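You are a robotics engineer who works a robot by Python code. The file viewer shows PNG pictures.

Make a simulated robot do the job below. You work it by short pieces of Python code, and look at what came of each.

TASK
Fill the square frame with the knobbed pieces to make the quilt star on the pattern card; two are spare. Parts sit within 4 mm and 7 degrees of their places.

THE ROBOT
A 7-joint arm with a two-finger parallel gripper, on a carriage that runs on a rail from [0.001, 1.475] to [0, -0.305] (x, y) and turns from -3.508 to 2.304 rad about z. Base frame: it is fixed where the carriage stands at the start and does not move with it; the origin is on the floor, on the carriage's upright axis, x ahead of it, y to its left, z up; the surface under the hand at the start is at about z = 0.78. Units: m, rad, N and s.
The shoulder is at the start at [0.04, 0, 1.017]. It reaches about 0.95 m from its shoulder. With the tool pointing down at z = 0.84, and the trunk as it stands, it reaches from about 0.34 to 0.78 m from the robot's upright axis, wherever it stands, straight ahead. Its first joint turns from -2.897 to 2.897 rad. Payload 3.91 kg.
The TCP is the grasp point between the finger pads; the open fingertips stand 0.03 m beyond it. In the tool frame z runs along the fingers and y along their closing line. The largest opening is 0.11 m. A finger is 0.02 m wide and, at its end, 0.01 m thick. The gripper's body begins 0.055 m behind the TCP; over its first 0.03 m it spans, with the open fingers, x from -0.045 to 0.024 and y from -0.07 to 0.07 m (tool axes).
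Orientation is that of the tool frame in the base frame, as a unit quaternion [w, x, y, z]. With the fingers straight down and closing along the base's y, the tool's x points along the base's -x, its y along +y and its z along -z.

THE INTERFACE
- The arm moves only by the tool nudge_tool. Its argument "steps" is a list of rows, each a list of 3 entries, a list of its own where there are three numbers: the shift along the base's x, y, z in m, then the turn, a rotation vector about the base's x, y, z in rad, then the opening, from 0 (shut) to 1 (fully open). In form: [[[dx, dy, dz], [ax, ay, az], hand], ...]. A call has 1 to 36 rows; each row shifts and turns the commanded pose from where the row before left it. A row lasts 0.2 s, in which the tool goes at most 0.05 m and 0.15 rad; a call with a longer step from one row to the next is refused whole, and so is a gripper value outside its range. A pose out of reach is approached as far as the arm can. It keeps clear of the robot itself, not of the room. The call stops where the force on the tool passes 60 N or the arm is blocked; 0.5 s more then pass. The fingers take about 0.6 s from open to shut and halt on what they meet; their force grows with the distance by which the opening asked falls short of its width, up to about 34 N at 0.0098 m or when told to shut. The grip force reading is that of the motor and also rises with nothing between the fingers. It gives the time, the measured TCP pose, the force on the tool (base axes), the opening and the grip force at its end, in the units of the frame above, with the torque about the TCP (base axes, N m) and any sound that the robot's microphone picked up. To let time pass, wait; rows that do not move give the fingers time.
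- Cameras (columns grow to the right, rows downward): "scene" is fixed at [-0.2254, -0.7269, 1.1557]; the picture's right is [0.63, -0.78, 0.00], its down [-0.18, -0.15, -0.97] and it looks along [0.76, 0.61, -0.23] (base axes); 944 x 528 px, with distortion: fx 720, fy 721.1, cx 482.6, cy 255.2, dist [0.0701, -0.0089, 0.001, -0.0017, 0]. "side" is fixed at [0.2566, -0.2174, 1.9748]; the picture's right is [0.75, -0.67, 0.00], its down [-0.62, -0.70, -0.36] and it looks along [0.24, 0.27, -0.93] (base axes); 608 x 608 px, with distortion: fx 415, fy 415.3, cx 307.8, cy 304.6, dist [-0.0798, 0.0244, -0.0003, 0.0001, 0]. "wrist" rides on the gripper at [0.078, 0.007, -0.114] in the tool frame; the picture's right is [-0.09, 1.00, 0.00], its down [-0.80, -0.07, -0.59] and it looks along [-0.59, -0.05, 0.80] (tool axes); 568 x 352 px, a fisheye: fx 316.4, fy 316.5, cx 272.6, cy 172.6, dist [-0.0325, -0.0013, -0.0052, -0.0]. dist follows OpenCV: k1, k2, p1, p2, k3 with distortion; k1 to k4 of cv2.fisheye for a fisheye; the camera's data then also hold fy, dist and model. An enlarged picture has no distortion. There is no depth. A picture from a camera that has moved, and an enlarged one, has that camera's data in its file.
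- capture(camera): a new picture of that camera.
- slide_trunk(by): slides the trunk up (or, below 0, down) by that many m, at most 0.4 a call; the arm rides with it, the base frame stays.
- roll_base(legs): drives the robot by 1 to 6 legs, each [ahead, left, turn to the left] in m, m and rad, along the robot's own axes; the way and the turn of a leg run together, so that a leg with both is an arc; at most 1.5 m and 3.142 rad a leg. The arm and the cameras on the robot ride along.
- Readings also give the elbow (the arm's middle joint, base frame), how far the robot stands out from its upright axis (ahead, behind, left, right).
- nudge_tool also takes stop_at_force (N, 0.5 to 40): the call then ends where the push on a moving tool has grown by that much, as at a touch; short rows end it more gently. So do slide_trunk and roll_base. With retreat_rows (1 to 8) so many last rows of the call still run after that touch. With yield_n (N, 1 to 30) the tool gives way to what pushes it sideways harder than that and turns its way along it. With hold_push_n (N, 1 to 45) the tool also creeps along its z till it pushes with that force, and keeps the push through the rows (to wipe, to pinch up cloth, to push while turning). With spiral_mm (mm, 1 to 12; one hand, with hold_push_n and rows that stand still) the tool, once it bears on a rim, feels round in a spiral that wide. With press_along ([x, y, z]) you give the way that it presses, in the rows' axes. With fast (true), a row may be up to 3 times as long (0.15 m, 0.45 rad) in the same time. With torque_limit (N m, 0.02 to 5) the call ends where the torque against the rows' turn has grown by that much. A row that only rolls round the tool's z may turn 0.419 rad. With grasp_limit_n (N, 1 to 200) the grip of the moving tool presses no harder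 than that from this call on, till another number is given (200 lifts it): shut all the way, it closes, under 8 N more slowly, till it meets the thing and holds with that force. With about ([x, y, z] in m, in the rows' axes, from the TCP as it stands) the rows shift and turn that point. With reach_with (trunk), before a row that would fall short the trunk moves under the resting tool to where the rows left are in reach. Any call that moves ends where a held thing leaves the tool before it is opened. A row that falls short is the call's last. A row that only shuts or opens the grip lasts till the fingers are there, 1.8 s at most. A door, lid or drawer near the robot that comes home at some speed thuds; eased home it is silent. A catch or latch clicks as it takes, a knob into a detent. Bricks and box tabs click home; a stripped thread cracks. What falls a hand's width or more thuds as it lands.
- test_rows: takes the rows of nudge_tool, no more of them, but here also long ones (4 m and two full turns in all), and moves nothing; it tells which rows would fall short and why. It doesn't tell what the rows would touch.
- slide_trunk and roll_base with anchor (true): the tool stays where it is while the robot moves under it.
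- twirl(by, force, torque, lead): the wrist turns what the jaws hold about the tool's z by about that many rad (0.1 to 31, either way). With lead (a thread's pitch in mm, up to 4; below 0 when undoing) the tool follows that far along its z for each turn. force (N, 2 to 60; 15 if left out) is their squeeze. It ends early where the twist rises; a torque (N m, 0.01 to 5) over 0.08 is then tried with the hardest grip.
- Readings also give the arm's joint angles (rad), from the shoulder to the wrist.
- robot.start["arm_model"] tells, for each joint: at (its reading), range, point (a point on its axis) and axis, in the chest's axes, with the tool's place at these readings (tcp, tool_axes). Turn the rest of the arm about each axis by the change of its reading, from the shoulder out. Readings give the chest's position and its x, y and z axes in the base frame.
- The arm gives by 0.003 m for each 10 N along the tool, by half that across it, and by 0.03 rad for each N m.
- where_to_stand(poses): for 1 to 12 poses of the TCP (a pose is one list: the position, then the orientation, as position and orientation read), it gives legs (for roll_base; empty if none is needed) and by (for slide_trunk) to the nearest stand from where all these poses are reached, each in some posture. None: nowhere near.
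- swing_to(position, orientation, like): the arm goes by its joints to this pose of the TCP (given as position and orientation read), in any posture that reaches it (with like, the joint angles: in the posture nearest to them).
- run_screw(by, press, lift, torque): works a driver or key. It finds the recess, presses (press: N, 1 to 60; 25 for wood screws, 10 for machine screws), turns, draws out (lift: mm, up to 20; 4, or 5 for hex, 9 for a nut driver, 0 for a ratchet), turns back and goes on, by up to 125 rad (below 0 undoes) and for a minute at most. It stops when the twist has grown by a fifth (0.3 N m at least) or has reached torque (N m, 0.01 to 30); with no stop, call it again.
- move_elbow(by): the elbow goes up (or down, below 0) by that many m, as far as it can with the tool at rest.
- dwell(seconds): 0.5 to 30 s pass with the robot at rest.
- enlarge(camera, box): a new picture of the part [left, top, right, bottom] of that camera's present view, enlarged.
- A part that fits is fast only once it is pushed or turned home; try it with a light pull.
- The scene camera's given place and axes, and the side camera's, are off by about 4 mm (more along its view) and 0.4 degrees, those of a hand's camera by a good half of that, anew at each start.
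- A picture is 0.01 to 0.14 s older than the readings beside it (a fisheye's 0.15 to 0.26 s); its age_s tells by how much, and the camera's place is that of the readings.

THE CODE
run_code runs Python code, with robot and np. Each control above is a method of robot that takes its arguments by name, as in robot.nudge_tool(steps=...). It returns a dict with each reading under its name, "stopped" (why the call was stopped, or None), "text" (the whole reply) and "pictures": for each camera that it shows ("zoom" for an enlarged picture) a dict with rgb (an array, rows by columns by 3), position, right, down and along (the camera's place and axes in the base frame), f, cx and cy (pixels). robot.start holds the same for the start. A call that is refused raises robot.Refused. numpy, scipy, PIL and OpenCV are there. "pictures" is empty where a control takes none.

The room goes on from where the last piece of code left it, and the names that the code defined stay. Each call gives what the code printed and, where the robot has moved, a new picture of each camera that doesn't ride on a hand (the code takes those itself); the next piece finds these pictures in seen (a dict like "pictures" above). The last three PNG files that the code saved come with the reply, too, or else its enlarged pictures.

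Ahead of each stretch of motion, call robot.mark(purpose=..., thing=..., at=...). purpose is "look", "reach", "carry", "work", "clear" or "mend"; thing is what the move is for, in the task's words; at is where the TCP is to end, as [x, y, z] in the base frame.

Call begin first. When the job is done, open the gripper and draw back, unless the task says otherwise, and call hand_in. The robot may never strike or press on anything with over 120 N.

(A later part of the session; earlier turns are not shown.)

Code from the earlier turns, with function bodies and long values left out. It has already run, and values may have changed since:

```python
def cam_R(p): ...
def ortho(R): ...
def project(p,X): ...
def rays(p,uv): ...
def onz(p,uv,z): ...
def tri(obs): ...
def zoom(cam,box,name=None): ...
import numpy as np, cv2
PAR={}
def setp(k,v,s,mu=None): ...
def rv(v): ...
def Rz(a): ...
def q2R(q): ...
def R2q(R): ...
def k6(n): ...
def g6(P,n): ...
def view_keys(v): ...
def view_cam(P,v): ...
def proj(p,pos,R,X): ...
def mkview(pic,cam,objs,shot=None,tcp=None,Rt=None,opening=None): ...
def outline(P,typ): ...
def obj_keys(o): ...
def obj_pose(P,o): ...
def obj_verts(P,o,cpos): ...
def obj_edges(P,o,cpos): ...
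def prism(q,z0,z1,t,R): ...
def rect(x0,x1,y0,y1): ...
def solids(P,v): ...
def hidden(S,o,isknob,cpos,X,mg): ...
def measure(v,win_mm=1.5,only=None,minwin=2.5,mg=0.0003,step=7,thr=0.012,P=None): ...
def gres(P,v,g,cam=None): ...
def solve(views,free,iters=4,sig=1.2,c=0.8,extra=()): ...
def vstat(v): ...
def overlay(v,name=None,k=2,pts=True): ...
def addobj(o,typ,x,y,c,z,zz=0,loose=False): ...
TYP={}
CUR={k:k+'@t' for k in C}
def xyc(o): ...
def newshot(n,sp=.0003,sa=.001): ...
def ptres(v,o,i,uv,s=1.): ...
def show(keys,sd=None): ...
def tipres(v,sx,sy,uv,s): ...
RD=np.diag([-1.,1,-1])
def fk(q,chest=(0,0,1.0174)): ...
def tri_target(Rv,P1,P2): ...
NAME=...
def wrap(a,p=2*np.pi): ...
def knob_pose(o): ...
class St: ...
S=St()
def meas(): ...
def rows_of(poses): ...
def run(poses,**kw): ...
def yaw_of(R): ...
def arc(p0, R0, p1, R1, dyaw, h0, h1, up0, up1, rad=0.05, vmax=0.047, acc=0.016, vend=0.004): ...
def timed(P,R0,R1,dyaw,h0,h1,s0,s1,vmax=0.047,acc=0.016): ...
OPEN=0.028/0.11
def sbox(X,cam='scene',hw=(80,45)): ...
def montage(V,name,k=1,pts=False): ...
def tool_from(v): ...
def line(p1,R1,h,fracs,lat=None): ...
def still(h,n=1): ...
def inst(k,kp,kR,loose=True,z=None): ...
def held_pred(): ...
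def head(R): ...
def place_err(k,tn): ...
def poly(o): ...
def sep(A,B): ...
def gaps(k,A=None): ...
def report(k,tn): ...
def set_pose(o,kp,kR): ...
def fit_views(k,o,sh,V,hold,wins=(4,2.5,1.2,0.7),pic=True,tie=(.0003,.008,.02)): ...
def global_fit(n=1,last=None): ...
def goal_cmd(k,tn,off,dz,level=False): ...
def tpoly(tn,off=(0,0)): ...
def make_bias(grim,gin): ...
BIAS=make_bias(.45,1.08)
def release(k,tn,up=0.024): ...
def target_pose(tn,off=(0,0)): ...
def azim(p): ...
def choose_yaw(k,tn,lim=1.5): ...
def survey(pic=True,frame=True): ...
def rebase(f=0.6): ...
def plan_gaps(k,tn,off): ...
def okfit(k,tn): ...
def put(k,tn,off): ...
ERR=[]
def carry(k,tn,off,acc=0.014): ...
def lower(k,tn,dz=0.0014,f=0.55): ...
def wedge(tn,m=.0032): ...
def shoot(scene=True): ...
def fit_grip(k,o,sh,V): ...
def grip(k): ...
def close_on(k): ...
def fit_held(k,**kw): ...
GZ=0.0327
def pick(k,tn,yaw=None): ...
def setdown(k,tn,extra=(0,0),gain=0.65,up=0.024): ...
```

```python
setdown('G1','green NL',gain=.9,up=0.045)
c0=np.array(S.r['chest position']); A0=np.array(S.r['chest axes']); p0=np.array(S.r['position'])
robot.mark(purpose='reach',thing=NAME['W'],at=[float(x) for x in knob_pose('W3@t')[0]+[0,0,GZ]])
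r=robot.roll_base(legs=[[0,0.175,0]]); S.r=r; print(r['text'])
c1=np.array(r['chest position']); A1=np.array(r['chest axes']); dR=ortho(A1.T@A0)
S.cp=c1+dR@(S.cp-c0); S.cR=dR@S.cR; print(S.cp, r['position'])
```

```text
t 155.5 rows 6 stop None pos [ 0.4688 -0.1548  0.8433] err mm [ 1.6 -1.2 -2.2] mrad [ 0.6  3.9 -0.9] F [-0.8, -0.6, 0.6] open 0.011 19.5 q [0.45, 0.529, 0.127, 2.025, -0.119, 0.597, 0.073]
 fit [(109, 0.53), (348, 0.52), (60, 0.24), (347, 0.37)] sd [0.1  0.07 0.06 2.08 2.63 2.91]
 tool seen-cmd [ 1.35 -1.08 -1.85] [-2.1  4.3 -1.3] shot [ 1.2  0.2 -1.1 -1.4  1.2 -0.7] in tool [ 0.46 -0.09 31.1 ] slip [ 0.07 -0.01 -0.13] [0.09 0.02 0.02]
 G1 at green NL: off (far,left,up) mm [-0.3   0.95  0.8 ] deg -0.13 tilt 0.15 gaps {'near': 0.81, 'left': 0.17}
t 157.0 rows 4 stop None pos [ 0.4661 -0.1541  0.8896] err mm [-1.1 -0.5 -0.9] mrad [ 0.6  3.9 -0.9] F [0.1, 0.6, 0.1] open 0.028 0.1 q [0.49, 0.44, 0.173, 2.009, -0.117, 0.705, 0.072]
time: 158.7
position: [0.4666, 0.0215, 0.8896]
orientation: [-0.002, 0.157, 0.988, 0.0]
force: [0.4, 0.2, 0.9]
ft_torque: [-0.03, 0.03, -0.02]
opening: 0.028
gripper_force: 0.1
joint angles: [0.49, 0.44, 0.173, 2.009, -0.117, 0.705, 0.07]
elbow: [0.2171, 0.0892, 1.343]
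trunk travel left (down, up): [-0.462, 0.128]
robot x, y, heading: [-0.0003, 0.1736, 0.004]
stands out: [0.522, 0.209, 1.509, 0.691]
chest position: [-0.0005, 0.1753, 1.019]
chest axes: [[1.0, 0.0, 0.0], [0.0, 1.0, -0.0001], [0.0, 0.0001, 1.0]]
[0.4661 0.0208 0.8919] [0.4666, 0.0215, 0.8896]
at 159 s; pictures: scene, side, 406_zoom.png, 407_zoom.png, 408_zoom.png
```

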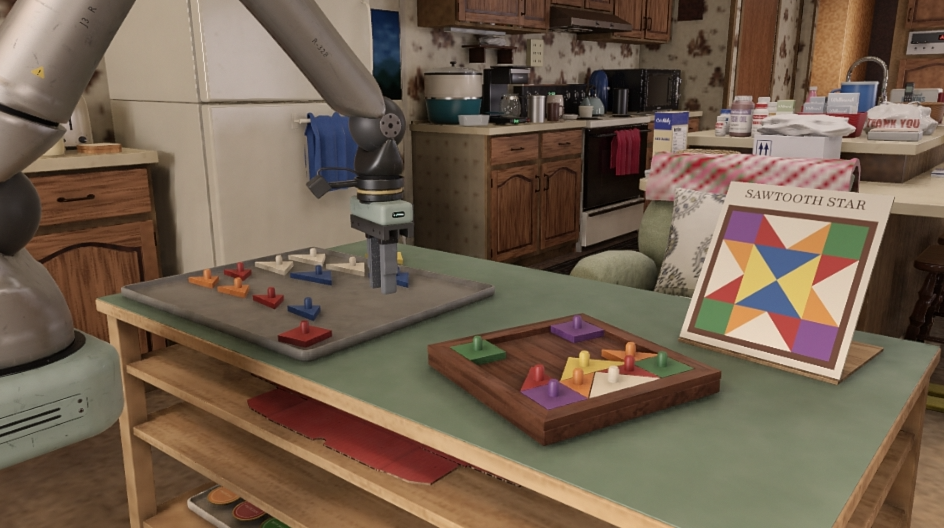

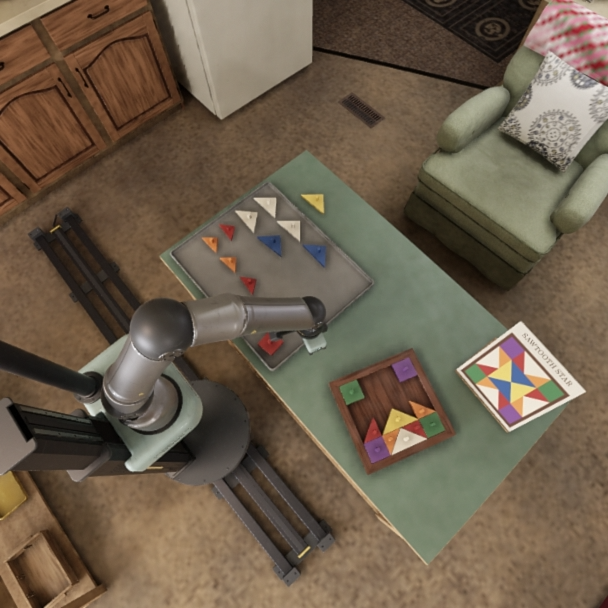

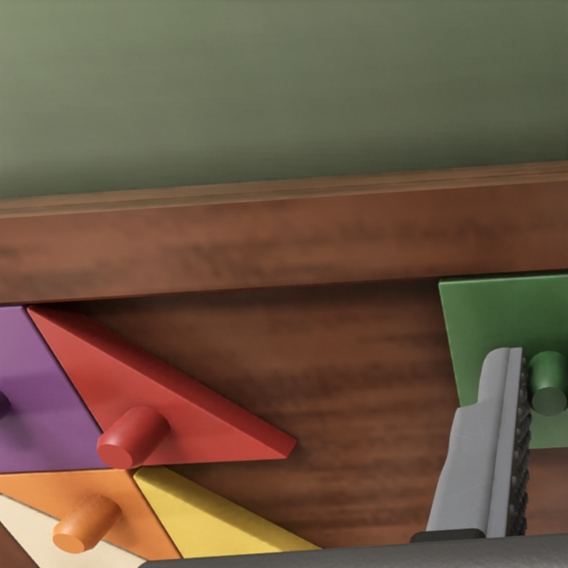

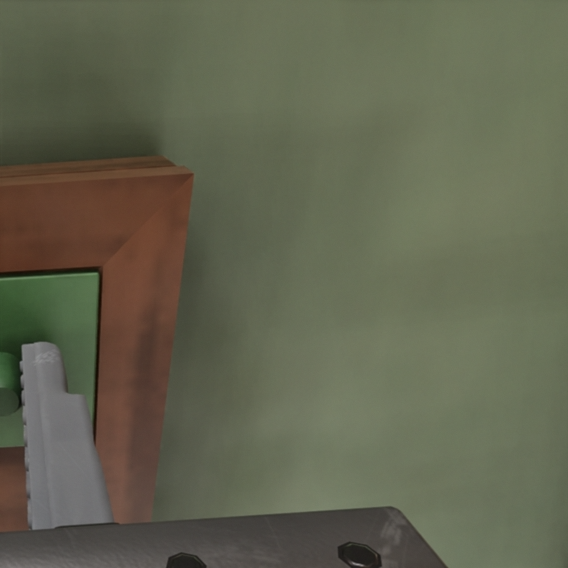

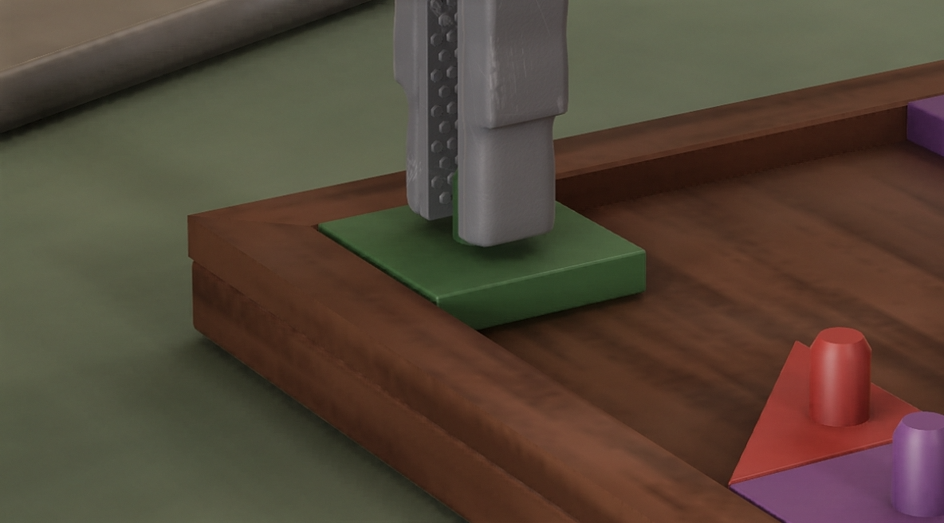

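```python
S.cp[2]=0.8905
def reach_ok(p,R):
    return robot.test_rows(steps=rows_of([(p+[0,0,.05],R,OPEN),(p,R,OPEN)]))['text'][:150]
print('W1',reach_ok(knob_pose('W1@t')[0]+[0,0,GZ],RD))
print('white far',reach_ok(target_pose('white far')[0]+[0,0,GZ],RD))
kp=knob_pose('Y2@t')[0]
for lean in (22,24,26):
    R=Rz(azim(kp))@rv([0,-np.radians(lean),0])@RD; print(lean,reach_ok(kp+[0,0,.006]-R[:,2]*.03+R[:,0]*-.002,R))
from scipy.optimize import minimize
def best_entry(k,tn):
    def f(x):
        G=gaps(k,tpoly(tn,x/1000)@obj_pose(PAR,CUR['F'])[1][:2,:2].T+obj_pose(PAR,CUR['F'])[0][:2])
        return -min([g+(.4 if n in('far','near','left','right') else 0) for n,g in G.items()]+[2.6])+.02*np.linalg.norm(x-BIAS[tn]*1000)
    xs=[BIAS[tn]*1000+[a,b] for a in np.arange(-3.6,3.7,.2) for b in np.arange(-3.6,3.7,.2)]
    x=min(xs,key=f); print(' best entry',np.round(x,2),plan_gaps(k,tn,x/1000)); return x/1000-BIAS[tn]
print(np.degrees(choose_yaw('W3','white far')))
survey()
off=best_entry('W3','white far')
```

```text
W1 every row is in reach
white far every row is in reach
22 every row is in reach
24 every row is in reach
26 every row is in reach
[  76.       94.0096 -203.0817]
survey [0.28, 0.27, 0.27, 0.31, 0.27, 0.28, 0.34, 0.47] frame moved [-0.03 -0.06  0.65] seat-floor 0.91
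 G1 at green NL: off (far,left,up) mm [-0.54  0.84  0.  ] deg -0.05 tilt 0.0 gaps {'near': 0.61, 'left': 0.31}
 best entry [0.15 1.2 ] {'far': 1.04, 'G2': 3.15, 'o2': 1.26, 'P1': 1.32}
at 159 s; pictures: scene, side, o2.png
```

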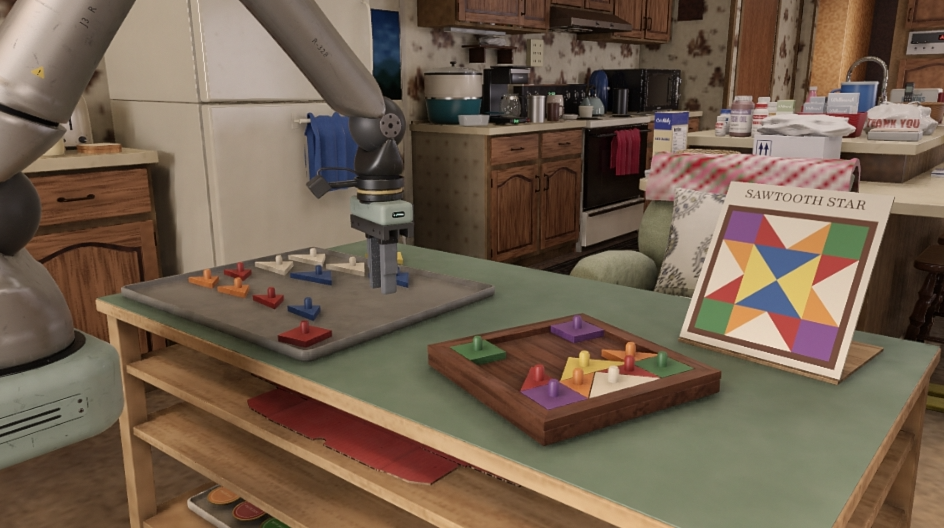

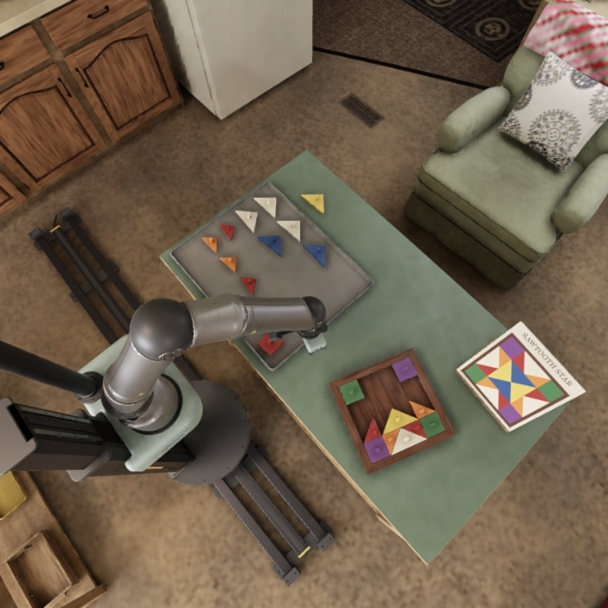

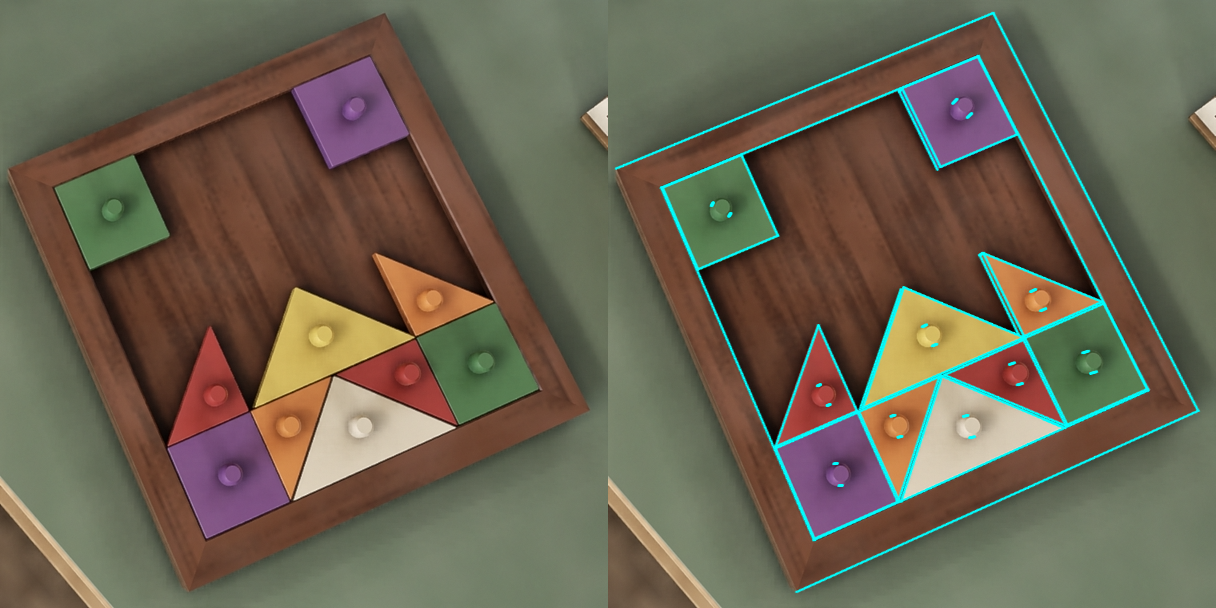

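```python
def choose_yaw(k,tn,lim=1.6):
    kp,kR=knob_pose(CUR[k]); p,R=target_pose(tn); per=np.pi/2 if TYP[k]=='Q' else 2*np.pi
    a0,a1,a2=azim(S.cp),azim(kp),azim(p); d=wrap(head(R)-head(kR),per)
    y0=yaw_of(S.cR); y0=a0+wrap(y0-a0); ys=np.radians(np.arange(-180,181,2.))
    w1=ys-a1; w2=ys+d-a2; cost=np.abs(ys-y0)*.5+.3*(w1**2+w2**2)+10*np.maximum(np.abs(w1)-lim,0)**2+10*np.maximum(np.abs(w2)-lim,0)**2
    y=ys[cost.argmin()]; return y,y-y0,d
def carry(k,tn,off,acc=0.014,hov=0.015):
    kp,kR=held_pred(); p,R=target_pose(tn,BIAS[tn]+np.array(off)); p=p+[0,0,hov]; per=np.pi/2 if TYP[k]=='Q' else 2*np.pi
    d=S.d+wrap(head(R)-head(kR)-S.d,per); S.off=np.array(off)
    R1=Rz(d)@S.cR; p1=p-R1@S.hold[0]-S.OFFS
    poses=arc(S.cp,S.cR,p1+[0,0,.008],R1,d,0,0,0.032,0.031-hov,rad=0.04,acc=acc)[:-1]
    z=poses[-1][0][2]-p1[2]; poses+=[(p1+[0,0,z*f],R1,0) for f in (.6,.33,.14,.04,0,0,0,0)]
    tx=robot.test_rows(steps=rows_of(poses[:36]))['text']; assert tx.startswith('every row'),tx
    robot.mark(purpose='carry',thing=NAME[k[0]],at=[float(x) for x in target_pose(tn,BIAS[tn])[0]-R1@S.hold[0]])
    r=run(poses[:36]); assert not r['stopped']
    if len(poses)>36: r=run(poses[36:]); assert not r['stopped']
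    fit_held(k); report(k,tn); ERR.append((k,'hover',S.tp-S.cp))
BIAS['white far']=np.array([.0007,.0003])
pick('W3','white far')
carry('W3','white far',best_entry('W3','white far'),hov=.0135)
```

```text
pick W3 yaw -90 turn on the way -72 turn in carry 157
t 162.5 rows 18 stop None pos [0.7018 0.3619 0.8283] err mm [-0.3  0.3 -2.2] mrad [ 0.   0.  -2.8] F [-0.4, 0.7, -0.4] open 0.028 0.1 q [-0.305, 1.07, -0.073, 0.983, 0.072, 1.093, 1.81]
 before grip: knob in tool [ 0.1 -0.2 31.2] [(105, 0.25), (226, 0.7), (146, 0.34)]
t 163.8 rows 1 stop None pos [0.7032 0.3626 0.8288] err mm [ 1.1  1.  -1.7] mrad [ 0.   0.  -2.8] F [0.0, -0.2, -0.9] open 0.0113 16.1 q [-0.305, 1.072, -0.073, 0.977, 0.072, 1.096, 1.81]
 gripped [(91, 0.24), (216, 0.68), (146, 0.32), (670, 0.47)] seen-cmd [ 1.23  0.33 -1.25] in tool [-0.61  0.17 31.45] moved [ 0.85 -0.35  0.  ] 0.0
 best entry [0.3 1.1] {'far': 0.89, 'G2': 3.05, 'o2': 1.29, 'P1': 1.42}
t 170.5 rows 33 stop None pos [ 0.5991 -0.2876  0.8561] err mm [-1.   2.1 -1.7] mrad [-4.5 -7.7 -6.7] F [0.4, 0.8, 0.1] open 0.0112 20.1 q [0.82, 1.239, 0.445, 0.611, -0.433, 1.337, -1.724]
 fit [(187, 0.21), (164, 0.41), (428, 0.32), (773, 0.31)] sd [0.05 0.06 0.09 2.51 3.41 1.53]
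 tool seen-cmd [ 0.52  0.37 -1.71] [-1.8 -5.8 -4.6] shot [-1.5  1.3  0.1  3.4  1.  -0.3] in tool [-0.5   0.21 31.22] slip [ 0.11  0.04 -0.23] [ 0.07 -0.01  0.07]
 W3 at white far: off (far,left,up) mm [ 0.42  2.02 13.12] deg -0.2 tilt 0.3 gaps {'far': 0.32, 'G2': 3.58, 'o2': 1.81, 'P1': 0.48}
at 171 s; pictures: scene, side, o1.png
```

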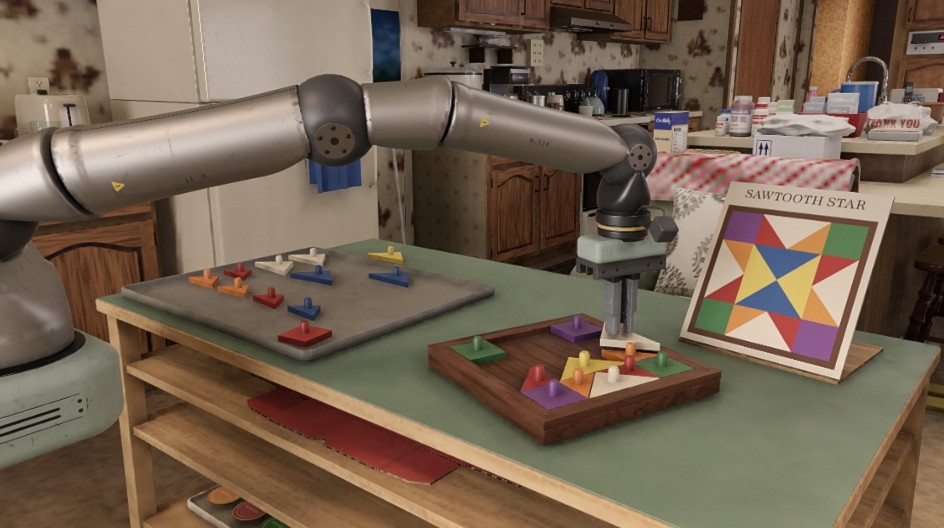

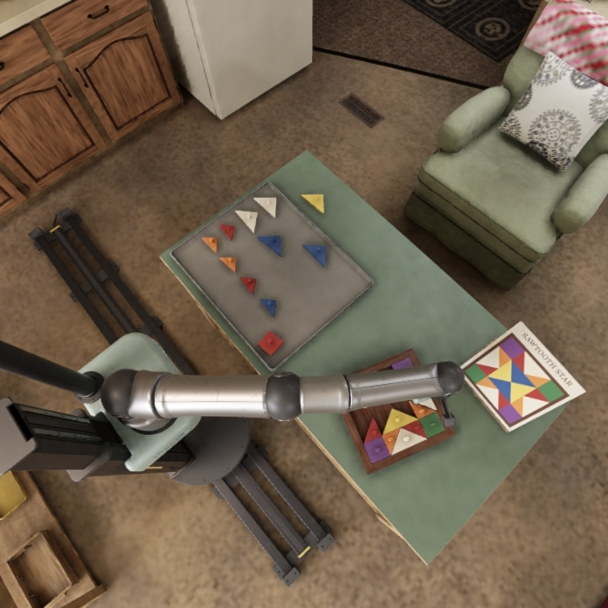

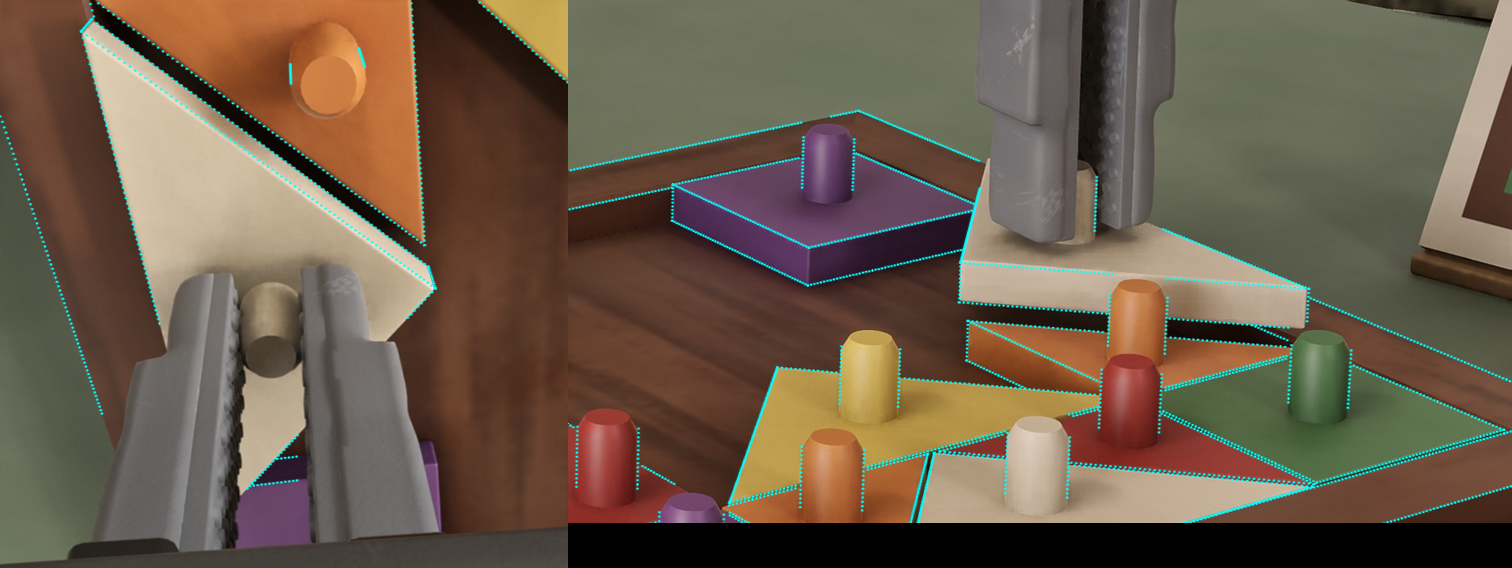

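```python
S.off=np.array([.0001,.0011])-BIAS['white far']
lower('W3','white far',f=0.5)
```

```text
entry gaps {'far': 1.09, 'G2': 3.05, 'o2': 1.15, 'P1': 1.42} end gaps {'far': 0.49, 'G2': 2.25, 'o2': 1.01, 'P1': 2.22}
t 172.9 rows 11 stop None pos [ 0.6003 -0.2922  0.8443] err mm [ 0.3 -1.3 -1.4] mrad [ 1.1 -1.7  1.5] F [-0.4, 0.2, -0.1] open 0.0112 20.3 q [0.817, 1.271, 0.445, 0.579, -0.433, 1.346, -1.744]
 mean force [-0.11, -0.17, -0.03]
 fit [(179, 0.51), (151, 0.46), (388, 0.36), (844, 0.34)] sd [0.07 0.07 0.09 2.76 3.57 1.84]
 tool seen-cmd [ 0.29 -0.72 -1.27] [5.3 0.  0.8] shot [-0.1  0.9 -0.7  2.7  0.5 -1.7] in tool [-0.36  0.24 31.16] slip [ 0.14  0.03 -0.06] [0.01 0.09 0.06]
 W3 at white far: off (far,left,up) mm [ 0.55 -0.28  1.5 ] deg 0.37 tilt 0.15 gaps {'far': 0.02, 'G2': 1.5, 'o2': 0.36, 'P1': 2.35}
 aim [0.7 0.3]
at 173 s; pictures: scene, side, o1.png
```

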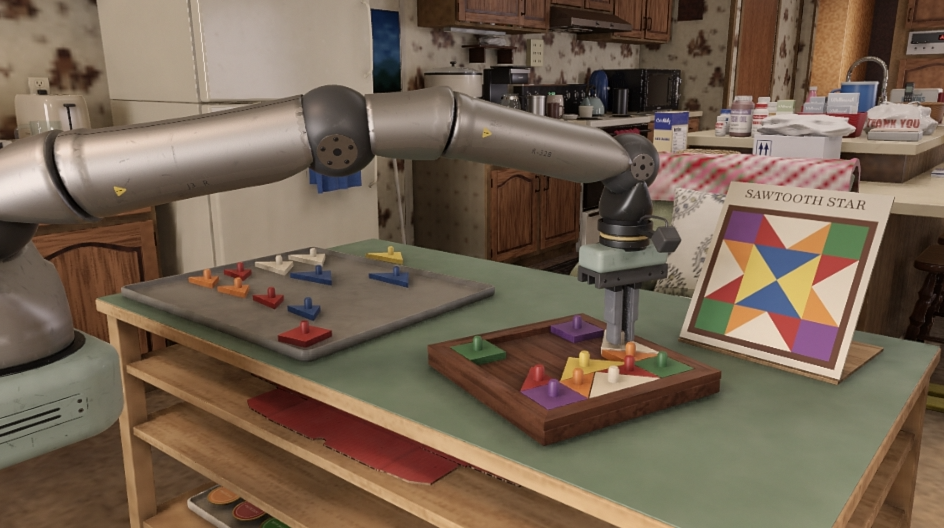

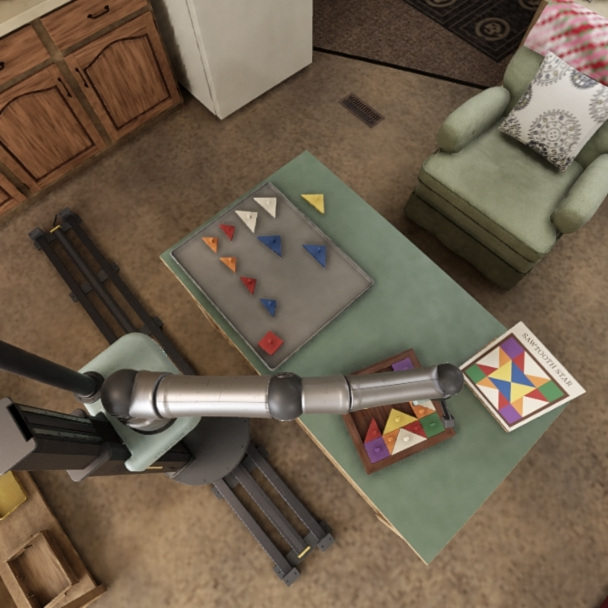

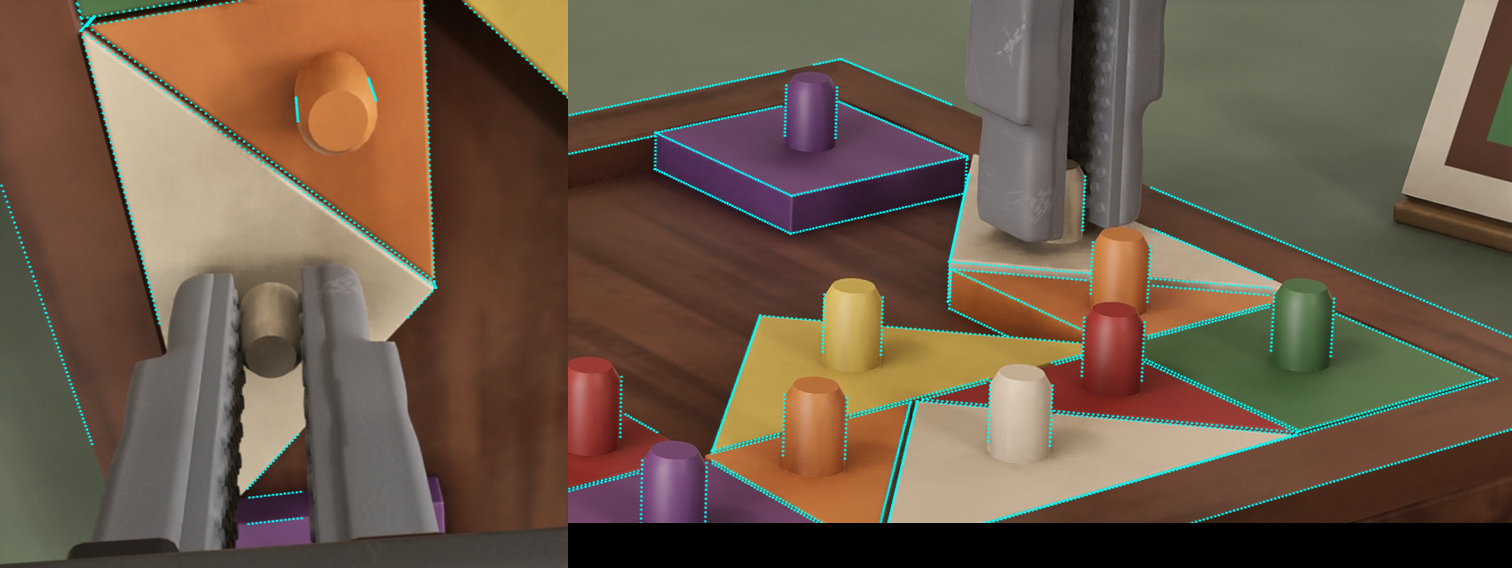

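```python
setdown('W3','white far')
S.OFFS=np.array([.0003,-.0007,-.0013]); GZ=0.033
pick('r3','red far'); survey(pic=False)
put('r3','red far',best_entry('r3','red far'))
```

```text
t 173.6 rows 3 stop None pos [ 0.6001 -0.2912  0.8431] err mm [ 0.1 -0.3 -1.4] mrad [ 1.1 -1.7  1.5] F [-0.9, -0.6, -0.4] open 0.0112 20.4 q [0.817, 1.271, 0.443, 0.579, -0.433, 1.344, -1.744]
 fit [(179, 0.87), (150, 0.47), (389, 0.32), (846, 0.35)] sd [0.07 0.07 0.1  2.87 3.93 1.83]
 tool seen-cmd [ 0.39 -0.7  -0.38] [4.8 1.3 0.8] shot [-0.8  0.8  0.9  3.6  1.6  1.5] in tool [-0.27  0.18 31.47] slip [ 0.09 -0.05  0.32] [-0.52 -0.22  0.15]
 W3 at white far: off (far,left,up) mm [ 0.65 -0.36  0.87] deg 0.52 tilt 0.69 gaps {'far': -0.22, 'G2': 1.49, 'o2': 0.32, 'P1': 2.36}
t 175.2 rows 4 stop None pos [ 0.6003 -0.291   0.8687] err mm [ 0.3 -0.1  0.2] mrad [ 1.1 -1.7  1.5] F [-0.2, 0.3, -0.6] open 0.028 0.1 q [0.812, 1.248, 0.445, 0.559, -0.426, 1.386, -1.749]
pick r3 yaw -66 turn on the way -133 turn in carry 122
t 180.7 rows 26 stop None pos [0.4707 0.301  0.8306] err mm [ 1.   1.2 -0.2] mrad [-1.7  1.1  1.4] F [-0.7, 0.5, 0.7] open 0.028 0.0 q [-0.223, 0.546, 0.068, 2.051, -0.072, 0.548, 1.491]
 before grip: knob in tool [ 0.  -0.9 31.8] [(58, 0.39), (26, 0.12), (132, 0.35)]
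t 182.2 rows 1 stop None pos [0.4707 0.301  0.8306] err mm [ 1.   1.2 -0.2] mrad [-1.7  1.1  1.4] F [0.4, 0.6, 0.1] open 0.0113 15.8 q [-0.223, 0.546, 0.068, 2.051, -0.072, 0.548, 1.491]
 gripped [(36, 0.74), (16, 0.62), (123, 0.63), (757, 0.56)] seen-cmd [ 1.32  0.71 -1.84] in tool [-1.1  -0.54 31.16] moved [ 0.76 -0.58  0.  ] -0.1
survey [0.29, 0.29, 0.27, 0.33, 0.28, 0.31, 0.33, 0.48] frame moved [-0.02 -0.06  0.65] seat-floor 0.9
 W3 at white far: off (far,left,up) mm [ 0.42 -0.35  0.  ] deg 0.42 tilt 0.0 gaps {'far': 0.1, 'G2': 1.45, 'o2': 0.12, 'P1': 2.4}
 best entry [-2.7  -0.73] {'far': 4.59, 'o2': 3.48, 'P1': 2.55, 'W3': 2.52}
t 188.1 rows 29 stop None pos [ 0.5948 -0.2489  0.8575] err mm [ 1.2 -0.7 -1.7] mrad [ 0.9 -1.8 -0.4] F [0.0, 1.0, -0.5] open 0.0111 20.1 q [0.817, 1.1, 0.396, 0.894, -0.377, 1.204, -1.473]
 fit [(146, 0.7), (251, 0.48), (238, 0.13), (666, 0.3)] sd [0.13 0.12 0.12 4.45 4.54 5.04]
 tool seen-cmd [ 0.98 -0.37 -2.25] [2.  0.2 0.3] shot [-1.   1.9  0.7  2.9 -0.1 -1. ] in tool [-1.06 -0.38 31.13] slip [ 0.03  0.17 -0.03] [ 0.14 -0.15 -1.18]
 r3 at red far: off (far,left,up) mm [-2.37 -0.13 14.08] deg -1.17 tilt 0.35 gaps {'far': 3.7, 'o2': 4.27, 'P1': 1.65, 'W3': 1.78}
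 entry gaps {'far': 4.59, 'o2': 3.48, 'P1': 2.55, 'W3': 2.52} end gaps {'far': 0.99, 'o2': 1.94, 'P1': 1.35, 'W3': 0.8}
t 190.5 rows 11 stop None pos [ 0.5982 -0.2475  0.8455] err mm [ 0.8  1.1 -0.3] mrad [-1.   1.8 -5.7] F [0.1, 0.0, 0.6] open 0.0111 19.8 q [0.808, 1.126, 0.394, 0.874, -0.382, 1.197, -1.485]
 mean force [0.19, -0.18, -0.08]
 fit [(111, 0.45), (203, 0.51), (191, 0.19), (717, 0.42)] sd [0.13 0.13 0.12 4.36 4.6  5.72]
 tool seen-cmd [ 1.45  0.54 -0.56] [ 1.2  0.3 -5.3] shot [-1.4  1.5 -1.5  2.4 -0.  -0.6] in tool [-0.94 -0.36 31.14] slip [0.12 0.02 0.01] [ 0.11 -0.03 -0.  ]
 r3 at red far: off (far,left,up) mm [1.38 1.72 2.31] deg -0.32 tilt 0.45 gaps {'far': 0.18, 'o2': 2.86, 'P1': -0.02, 'W3': 1.0}
 aim [0.9  0.47]
at 191 s; pictures: scene, side, o1.png
```

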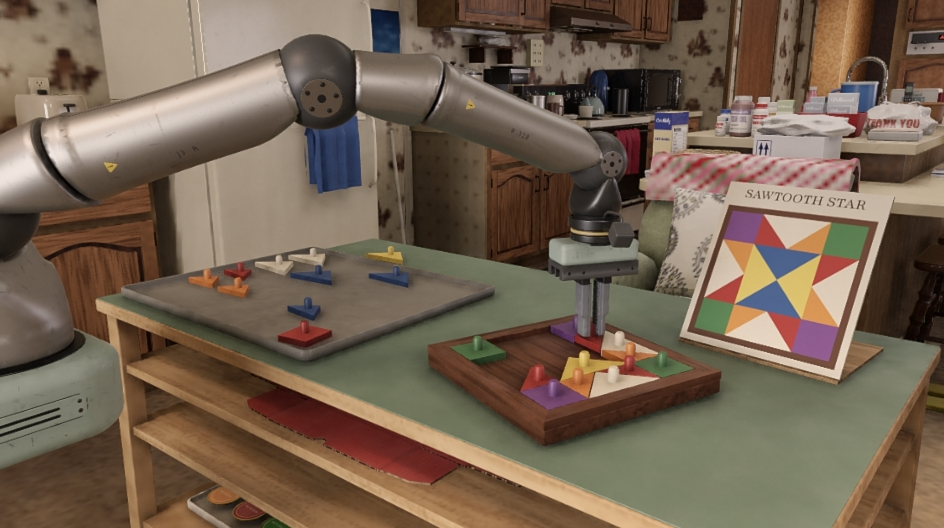

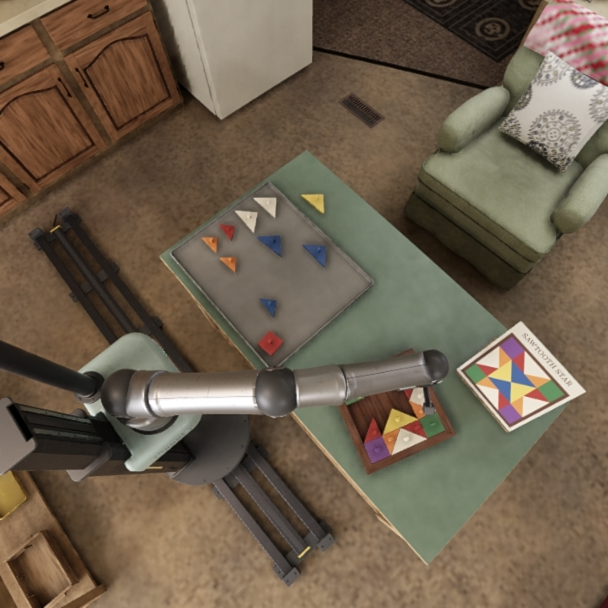

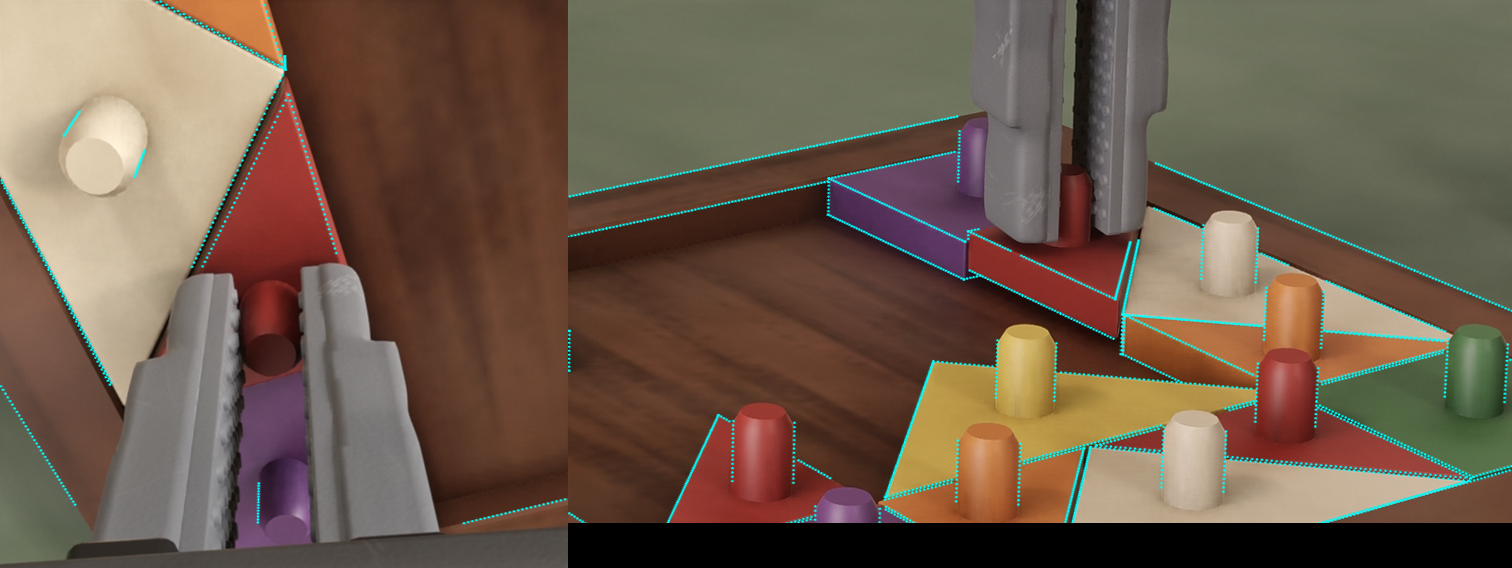

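```python
BIAS['red far']=np.array([.0012,.0011])
setdown('r3','red far')
S.OFFS=np.array([.0007,-.0002,-.0012])
BIAS['white left']=np.array([0,.0007])
pick('W1','white left'); survey()
put('W1','white left',best_entry('W1','white left'))
```

```text
t 191.2 rows 3 stop None pos [ 0.5989 -0.2484  0.8439] err mm [1.5 0.2 0.1] mrad [-1.   1.8 -5.7] F [-1.1, -0.5, -0.3] open 0.0111 19.8 q [0.808, 1.127, 0.393, 0.874, -0.382, 1.196, -1.485]
 fit [(111, 0.48), (204, 0.48), (189, 0.21), (742, 0.49)] sd [0.13 0.13 0.12 4.37 4.57 5.54]
 tool seen-cmd [1.46 0.45 0.5 ] [ 1.1  0.  -5.5] shot [ 0.1 -0.7  1.   2.3 -1.4  1.2] in tool [-0.81 -0.27 31.29] slip [0.13 0.09 0.15] [-0.02 -0.01  0.05]
 r3 at red far: off (far,left,up) mm [1.31 1.52 1.22] deg -0.28 tilt 0.42 gaps {'far': 0.25, 'o2': 2.69, 'P1': 0.18, 'W3': 0.93}
t 192.7 rows 4 stop None pos [ 0.5982 -0.2476  0.866 ] err mm [ 0.8  1.  -1.8] mrad [-2.7  0.8  3.3] F [-0.4, -0.8, -0.5] open 0.0281 0.1 q [0.81, 1.101, 0.398, 0.866, -0.377, 1.23, -1.499]
pick W1 yaw 58 turn on the way 0 turn in carry -111
t 197.5 rows 24 stop None pos [0.7038 0.4867 0.8307] err mm [ 1.5  1.1 -0.1] mrad [-2.7  0.8 -4.5] F [0.4, 0.3, 0.4] open 0.0281 0.0 q [-0.332, 1.297, 0.407, 0.553, -0.403, 1.335, -0.461]
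 before grip: knob in tool [ 1.1  0.6 32.7] [(104, 0.52), (114, 0.26), (143, 0.37)]
t 198.8 rows 1 stop None pos [0.7037 0.4867 0.8305] err mm [ 1.4  1.1 -0.3] mrad [-2.7  0.8 -4.5] F [-0.7, 0.2, -0.1] open 0.0114 15.6 q [-0.332, 1.297, 0.407, 0.553, -0.403, 1.335, -0.461]
 gripped [(115, 0.28), (113, 0.14), (156, 0.2), (534, 0.45)] seen-cmd [ 1.88  1.06 -0.65] in tool [ 1.48 -0.16 32.36] moved [ 0.65 -0.32  0.  ] 0.11
survey [0.28, 0.3, 0.26, 0.35, 0.28, 0.32, 0.33, 0.51] frame moved [-0.02 -0.06  0.64] seat-floor 0.89
 r3 at red far: off (far,left,up) mm [0.64 0.39 0.  ] deg 0.93 tilt 0.0 gaps {'far': 1.26, 'o2': 1.79, 'P1': 0.78, 'W3': 0.75}
 best entry [ 0.  -0.7] {'left': 1.89, 'P1': 2.13, 'G1': 2.2}
t 204.6 rows 28 stop None pos [ 0.547  -0.1815  0.8591] err mm [-0.2 -0.9 -1.2] mrad [-2.7 -0.9  2.2] F [-0.8, 0.5, -0.2] open 0.0111 19.8 q [0.611, 0.834, -0.003, 1.367, 0.0, 0.941, 0.323]
 fit [(213, 0.4), (526, 0.5), (111, 0.37), (637, 0.53)] sd [0.06 0.06 0.06 2.6  1.79 1.17]
 tool seen-cmd [-0.26 -0.46 -2.14] [-3.3 -2.6  3.2] shot [ 0.9 -1.8 -1.2  0.4 -2.4 -0.8] in tool [ 1.43 -0.19 32.2 ] slip [-0.06 -0.03 -0.15] [-0.24  0.23 -0.03]
 W1 at white left: off (far,left,up) mm [-0.67 -1.4  14.21] deg 0.15 tilt 0.05 gaps {'left': 2.18, 'P1': 2.54, 'G1': 1.15}
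 entry gaps {'left': 1.89, 'P1': 2.13, 'G1': 2.2} end gaps {'left': 0.49, 'P1': 2.12, 'G1': 2.19}
t 207.0 rows 11 stop None pos [ 0.5479 -0.1793  0.8456] err mm [ 0.  -0.3 -1.2] mrad [-0.9  2.7 -3.2] F [-0.8, -0.6, -0.9] open 0.0111 20.1 q [0.606, 0.852, -0.007, 1.372, 0.002, 0.918, 0.333]
 mean force [-1.41, -1.2, 0.17]
 fit [(115, 0.34), (390, 0.46), (57, 0.78), (731, 0.55)] sd [0.06 0.07 0.06 2.64 1.83 1.38]
 tool seen-cmd [-0.31  0.29 -1.76] [-5.1 -0.7 -1.4] shot [ 0.5 -1.8 -1.6 -4.1 -2.7  0.3] in tool [ 1.45 -0.19 32.19] slip [ 0.03 -0.   -0.01] [-0.17  0.08  0.32]
 W1 at white left: off (far,left,up) mm [-0.93  0.94  1.04] deg 0.06 tilt 0.22 gaps {'left': -0.07, 'P1': 2.76, 'G1': 0.93}
 aim [0.  0.7]
at 207 s; pictures: scene, side, o2.png, o1.png
```

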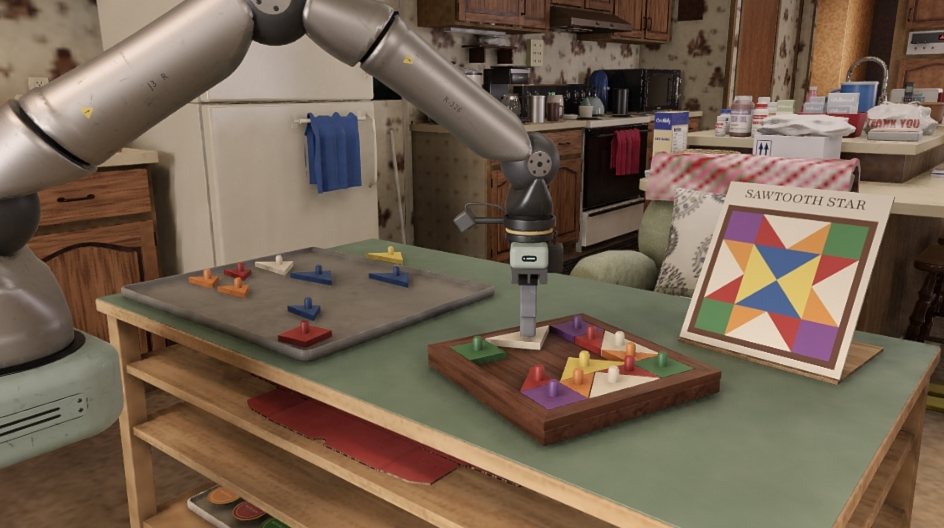

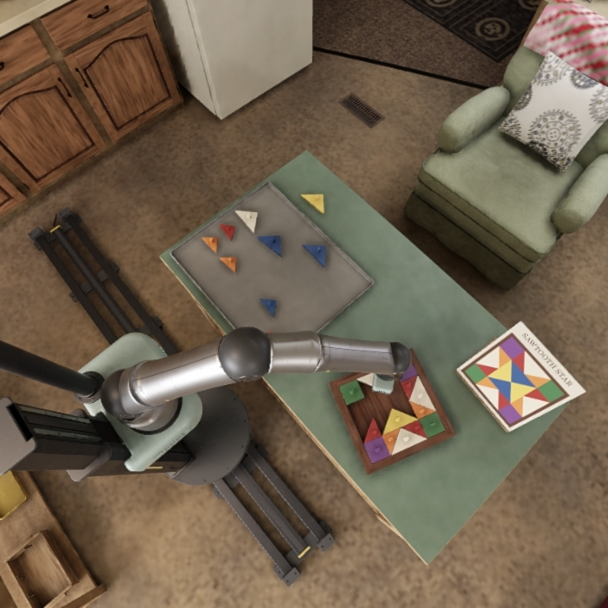

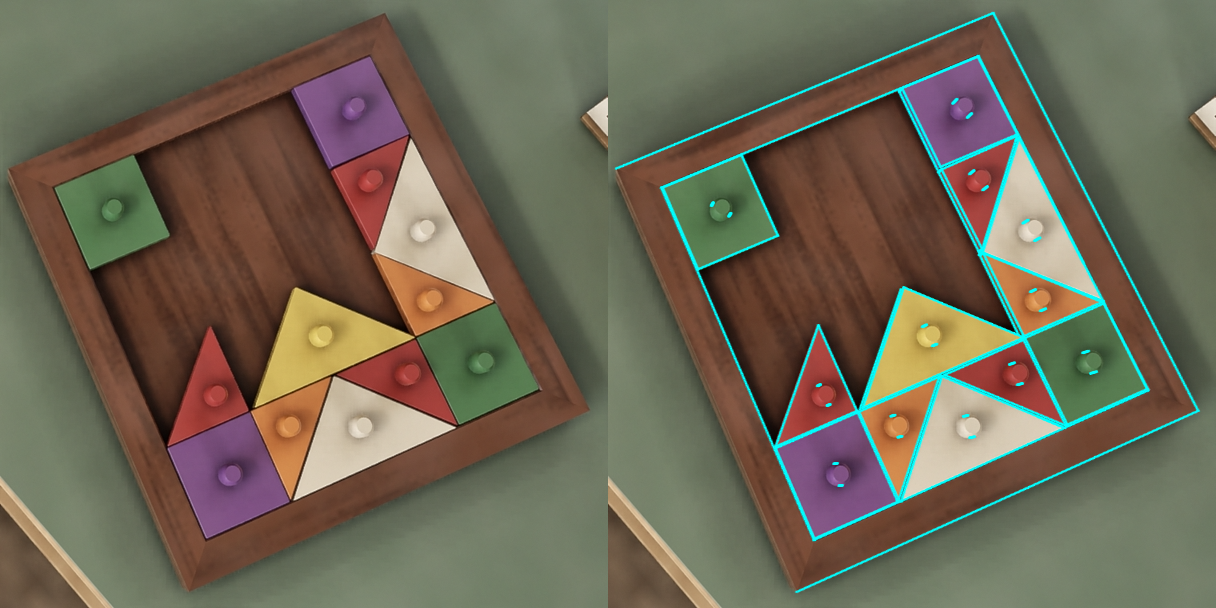

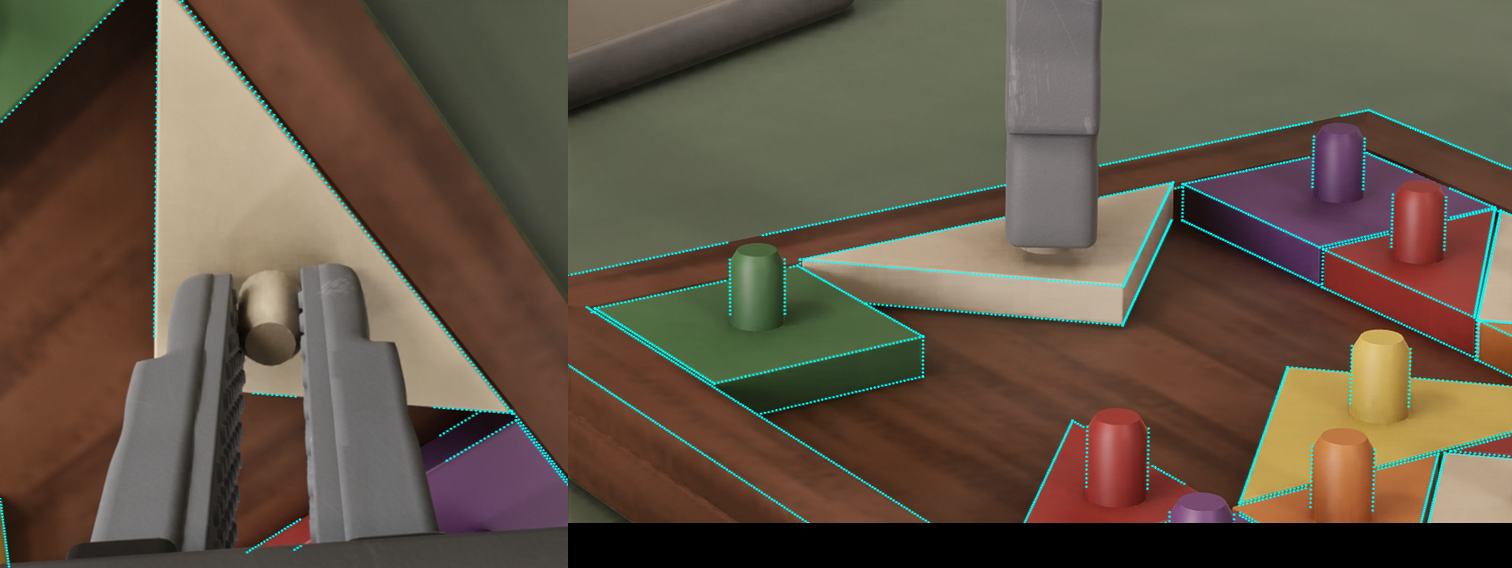

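```python
setdown('W1','white left',gain=.8,extra=(0,-.0002))
S.OFFS=np.array([.0004,-.0001,-.0012])
pick('o3','orange left'); survey(pic=False)
put('o3','orange left',best_entry('o3','orange left'))
```

```text
t 208.3 rows 6 stop None pos [ 0.548  -0.1796  0.8449] err mm [-0.4  0.1 -1.1] mrad [-3.6  1.8 -3.2] F [-2.0, -2.5, 0.9] open 0.0111 20.0 q [0.604, 0.855, -0.007, 1.37, 0.0, 0.918, 0.335]
 fit [(113, 0.5), (387, 0.47), (57, 0.41), (729, 0.57)] sd [0.06 0.07 0.06 2.7  1.84 1.35]
 tool seen-cmd [-0.19  0.75 -1.7 ] [-6.9 -0.4 -1.6] shot [ 1.  -1.4 -1.6 -2.4 -4.3  0.4] in tool [ 1.49 -0.2  32.16] slip [ 0.04 -0.   -0.03] [-0.01  0.02 -0.01]
 W1 at white left: off (far,left,up) mm [-0.25  0.98  0.38] deg 0.04 tilt 0.27 gaps {'left': -0.1, 'P1': 2.08, 'G1': 1.61}
t 209.7 rows 4 stop None pos [ 0.5497 -0.1778  0.8696] err mm [ 1.3  1.9 -0.4] mrad [-3.6  1.8 -3.2] F [0.2, 0.1, -0.4] open 0.0283 0.1 q [0.602, 0.82, -0.009, 1.36, 0.002, 0.963, 0.335]
pick o3 yaw 6 turn on the way 60 turn in carry -69
t 214.0 rows 21 stop None pos [0.4725 0.3998 0.828 ] err mm [ 2.6  1.8 -2.8] mrad [-6.  -0.3 -0.7] F [0.6, -0.5, 0.3] open 0.0283 0.1 q [-0.243, 0.634, 0.298, 1.918, -0.304, 0.639, 0.628]
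 before grip: knob in tool [ 1.9 -2.2 31.3] [(113, 0.73), (54, 0.48), (211, 0.51)]
t 215.3 rows 1 stop None pos [0.4726 0.3997 0.8281] err mm [ 2.7  1.7 -2.7] mrad [-6.  -0.3 -0.7] F [-1.0, -0.1, 0.3] open 0.011 16.0 q [-0.243, 0.634, 0.298, 1.918, -0.304, 0.639, 0.628]
 gripped [(108, 0.39), (49, 0.33), (210, 0.32), (495, 0.5)] seen-cmd [ 2.01  2.26 -2.36] in tool [ 1.58 -0.08 30.65] moved [-0.19  1.78  0.  ] -0.25
survey [0.25, 0.29, 0.21, 0.34, 0.33, 0.32, 0.39, 0.53] frame moved [-0.02 -0.05  0.64] seat-floor 0.89
 W1 at white left: off (far,left,up) mm [-0.12  0.71  0.  ] deg 0.03 tilt 0.0 gaps {'left': 0.19, 'P1': 1.95, 'G1': 1.97}
 best entry [-1.33 -2.7 ] {'left': 4.59, 'P1': 2.76, 'r3': 2.64, 'W1': 2.5}
t 220.7 rows 26 stop None pos [ 0.5763 -0.2098  0.8579] err mm [-0.2  0.9 -0.7] mrad [ 0.   0.  -4.2] F [0.3, 0.2, 0.6] open 0.0111 20.2 q [0.597, 0.948, -0.049, 1.145, 0.044, 1.054, 0.454]
 fit [(233, 0.43), (548, 0.46), (184, 0.21), (742, 0.57)] sd [0.07 0.05 0.07 3.66 3.03 1.83]
 tool seen-cmd [ 0.41  0.97 -1.26] [-0.3  1.2 -2.2] shot [-0.7 -2.4 -0.1 -0.2 -2.2 -1. ] in tool [ 1.8   0.03 30.12] slip [ 0.22  0.11 -0.54] [-0.15  0.02  0.04]
 o3 at orange left: off (far,left,up) mm [-1.79 -1.47 15.47] deg -0.09 tilt 0.32 gaps {'left': 3.13, 'P1': 3.13, 'r3': 3.09, 'W1': 1.1}
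 entry gaps {'left': 4.59, 'P1': 2.76, 'r3': 2.64, 'W1': 2.5} end gaps {'left': 0.99, 'P1': 0.96, 'r3': 1.82, 'W1': 1.23}
t 223.1 rows 11 stop None pos [ 0.5794 -0.2091  0.8439] err mm [-0.1 -0.6 -0.5] mrad [ 0.   0.  -5.8] F [0.4, -0.7, -0.6] open 0.0111 19.9 q [0.593, 0.97, -0.051, 1.14, 0.045, 1.035, 0.456]
 mean force [0.09, 0.04, -0.25]
 fit [(197, 0.55), (466, 0.54), (172, 0.28), (837, 0.46)] sd [0.07 0.05 0.06 3.54 2.89 1.82]
 tool seen-cmd [-0.33 -1.2  -0.79] [-0.4  1.1 -3.6] shot [ 0.5 -1.9 -2.5 -0.   0.2 -0.6] in tool [ 1.92  0.04 29.92] slip [ 0.12  0.   -0.2 ] [-0.05 -0.01 -0.02]
 o3 at orange left: off (far,left,up) mm [ 0.17 -0.59  1.93] deg -0.1 tilt 0.31 gaps {'left': 2.26, 'P1': 1.15, 'r3': 1.13, 'W1': 1.86}
 aim [0.47 0.9 ]
at 223 s; pictures: scene, side, o1.png
```

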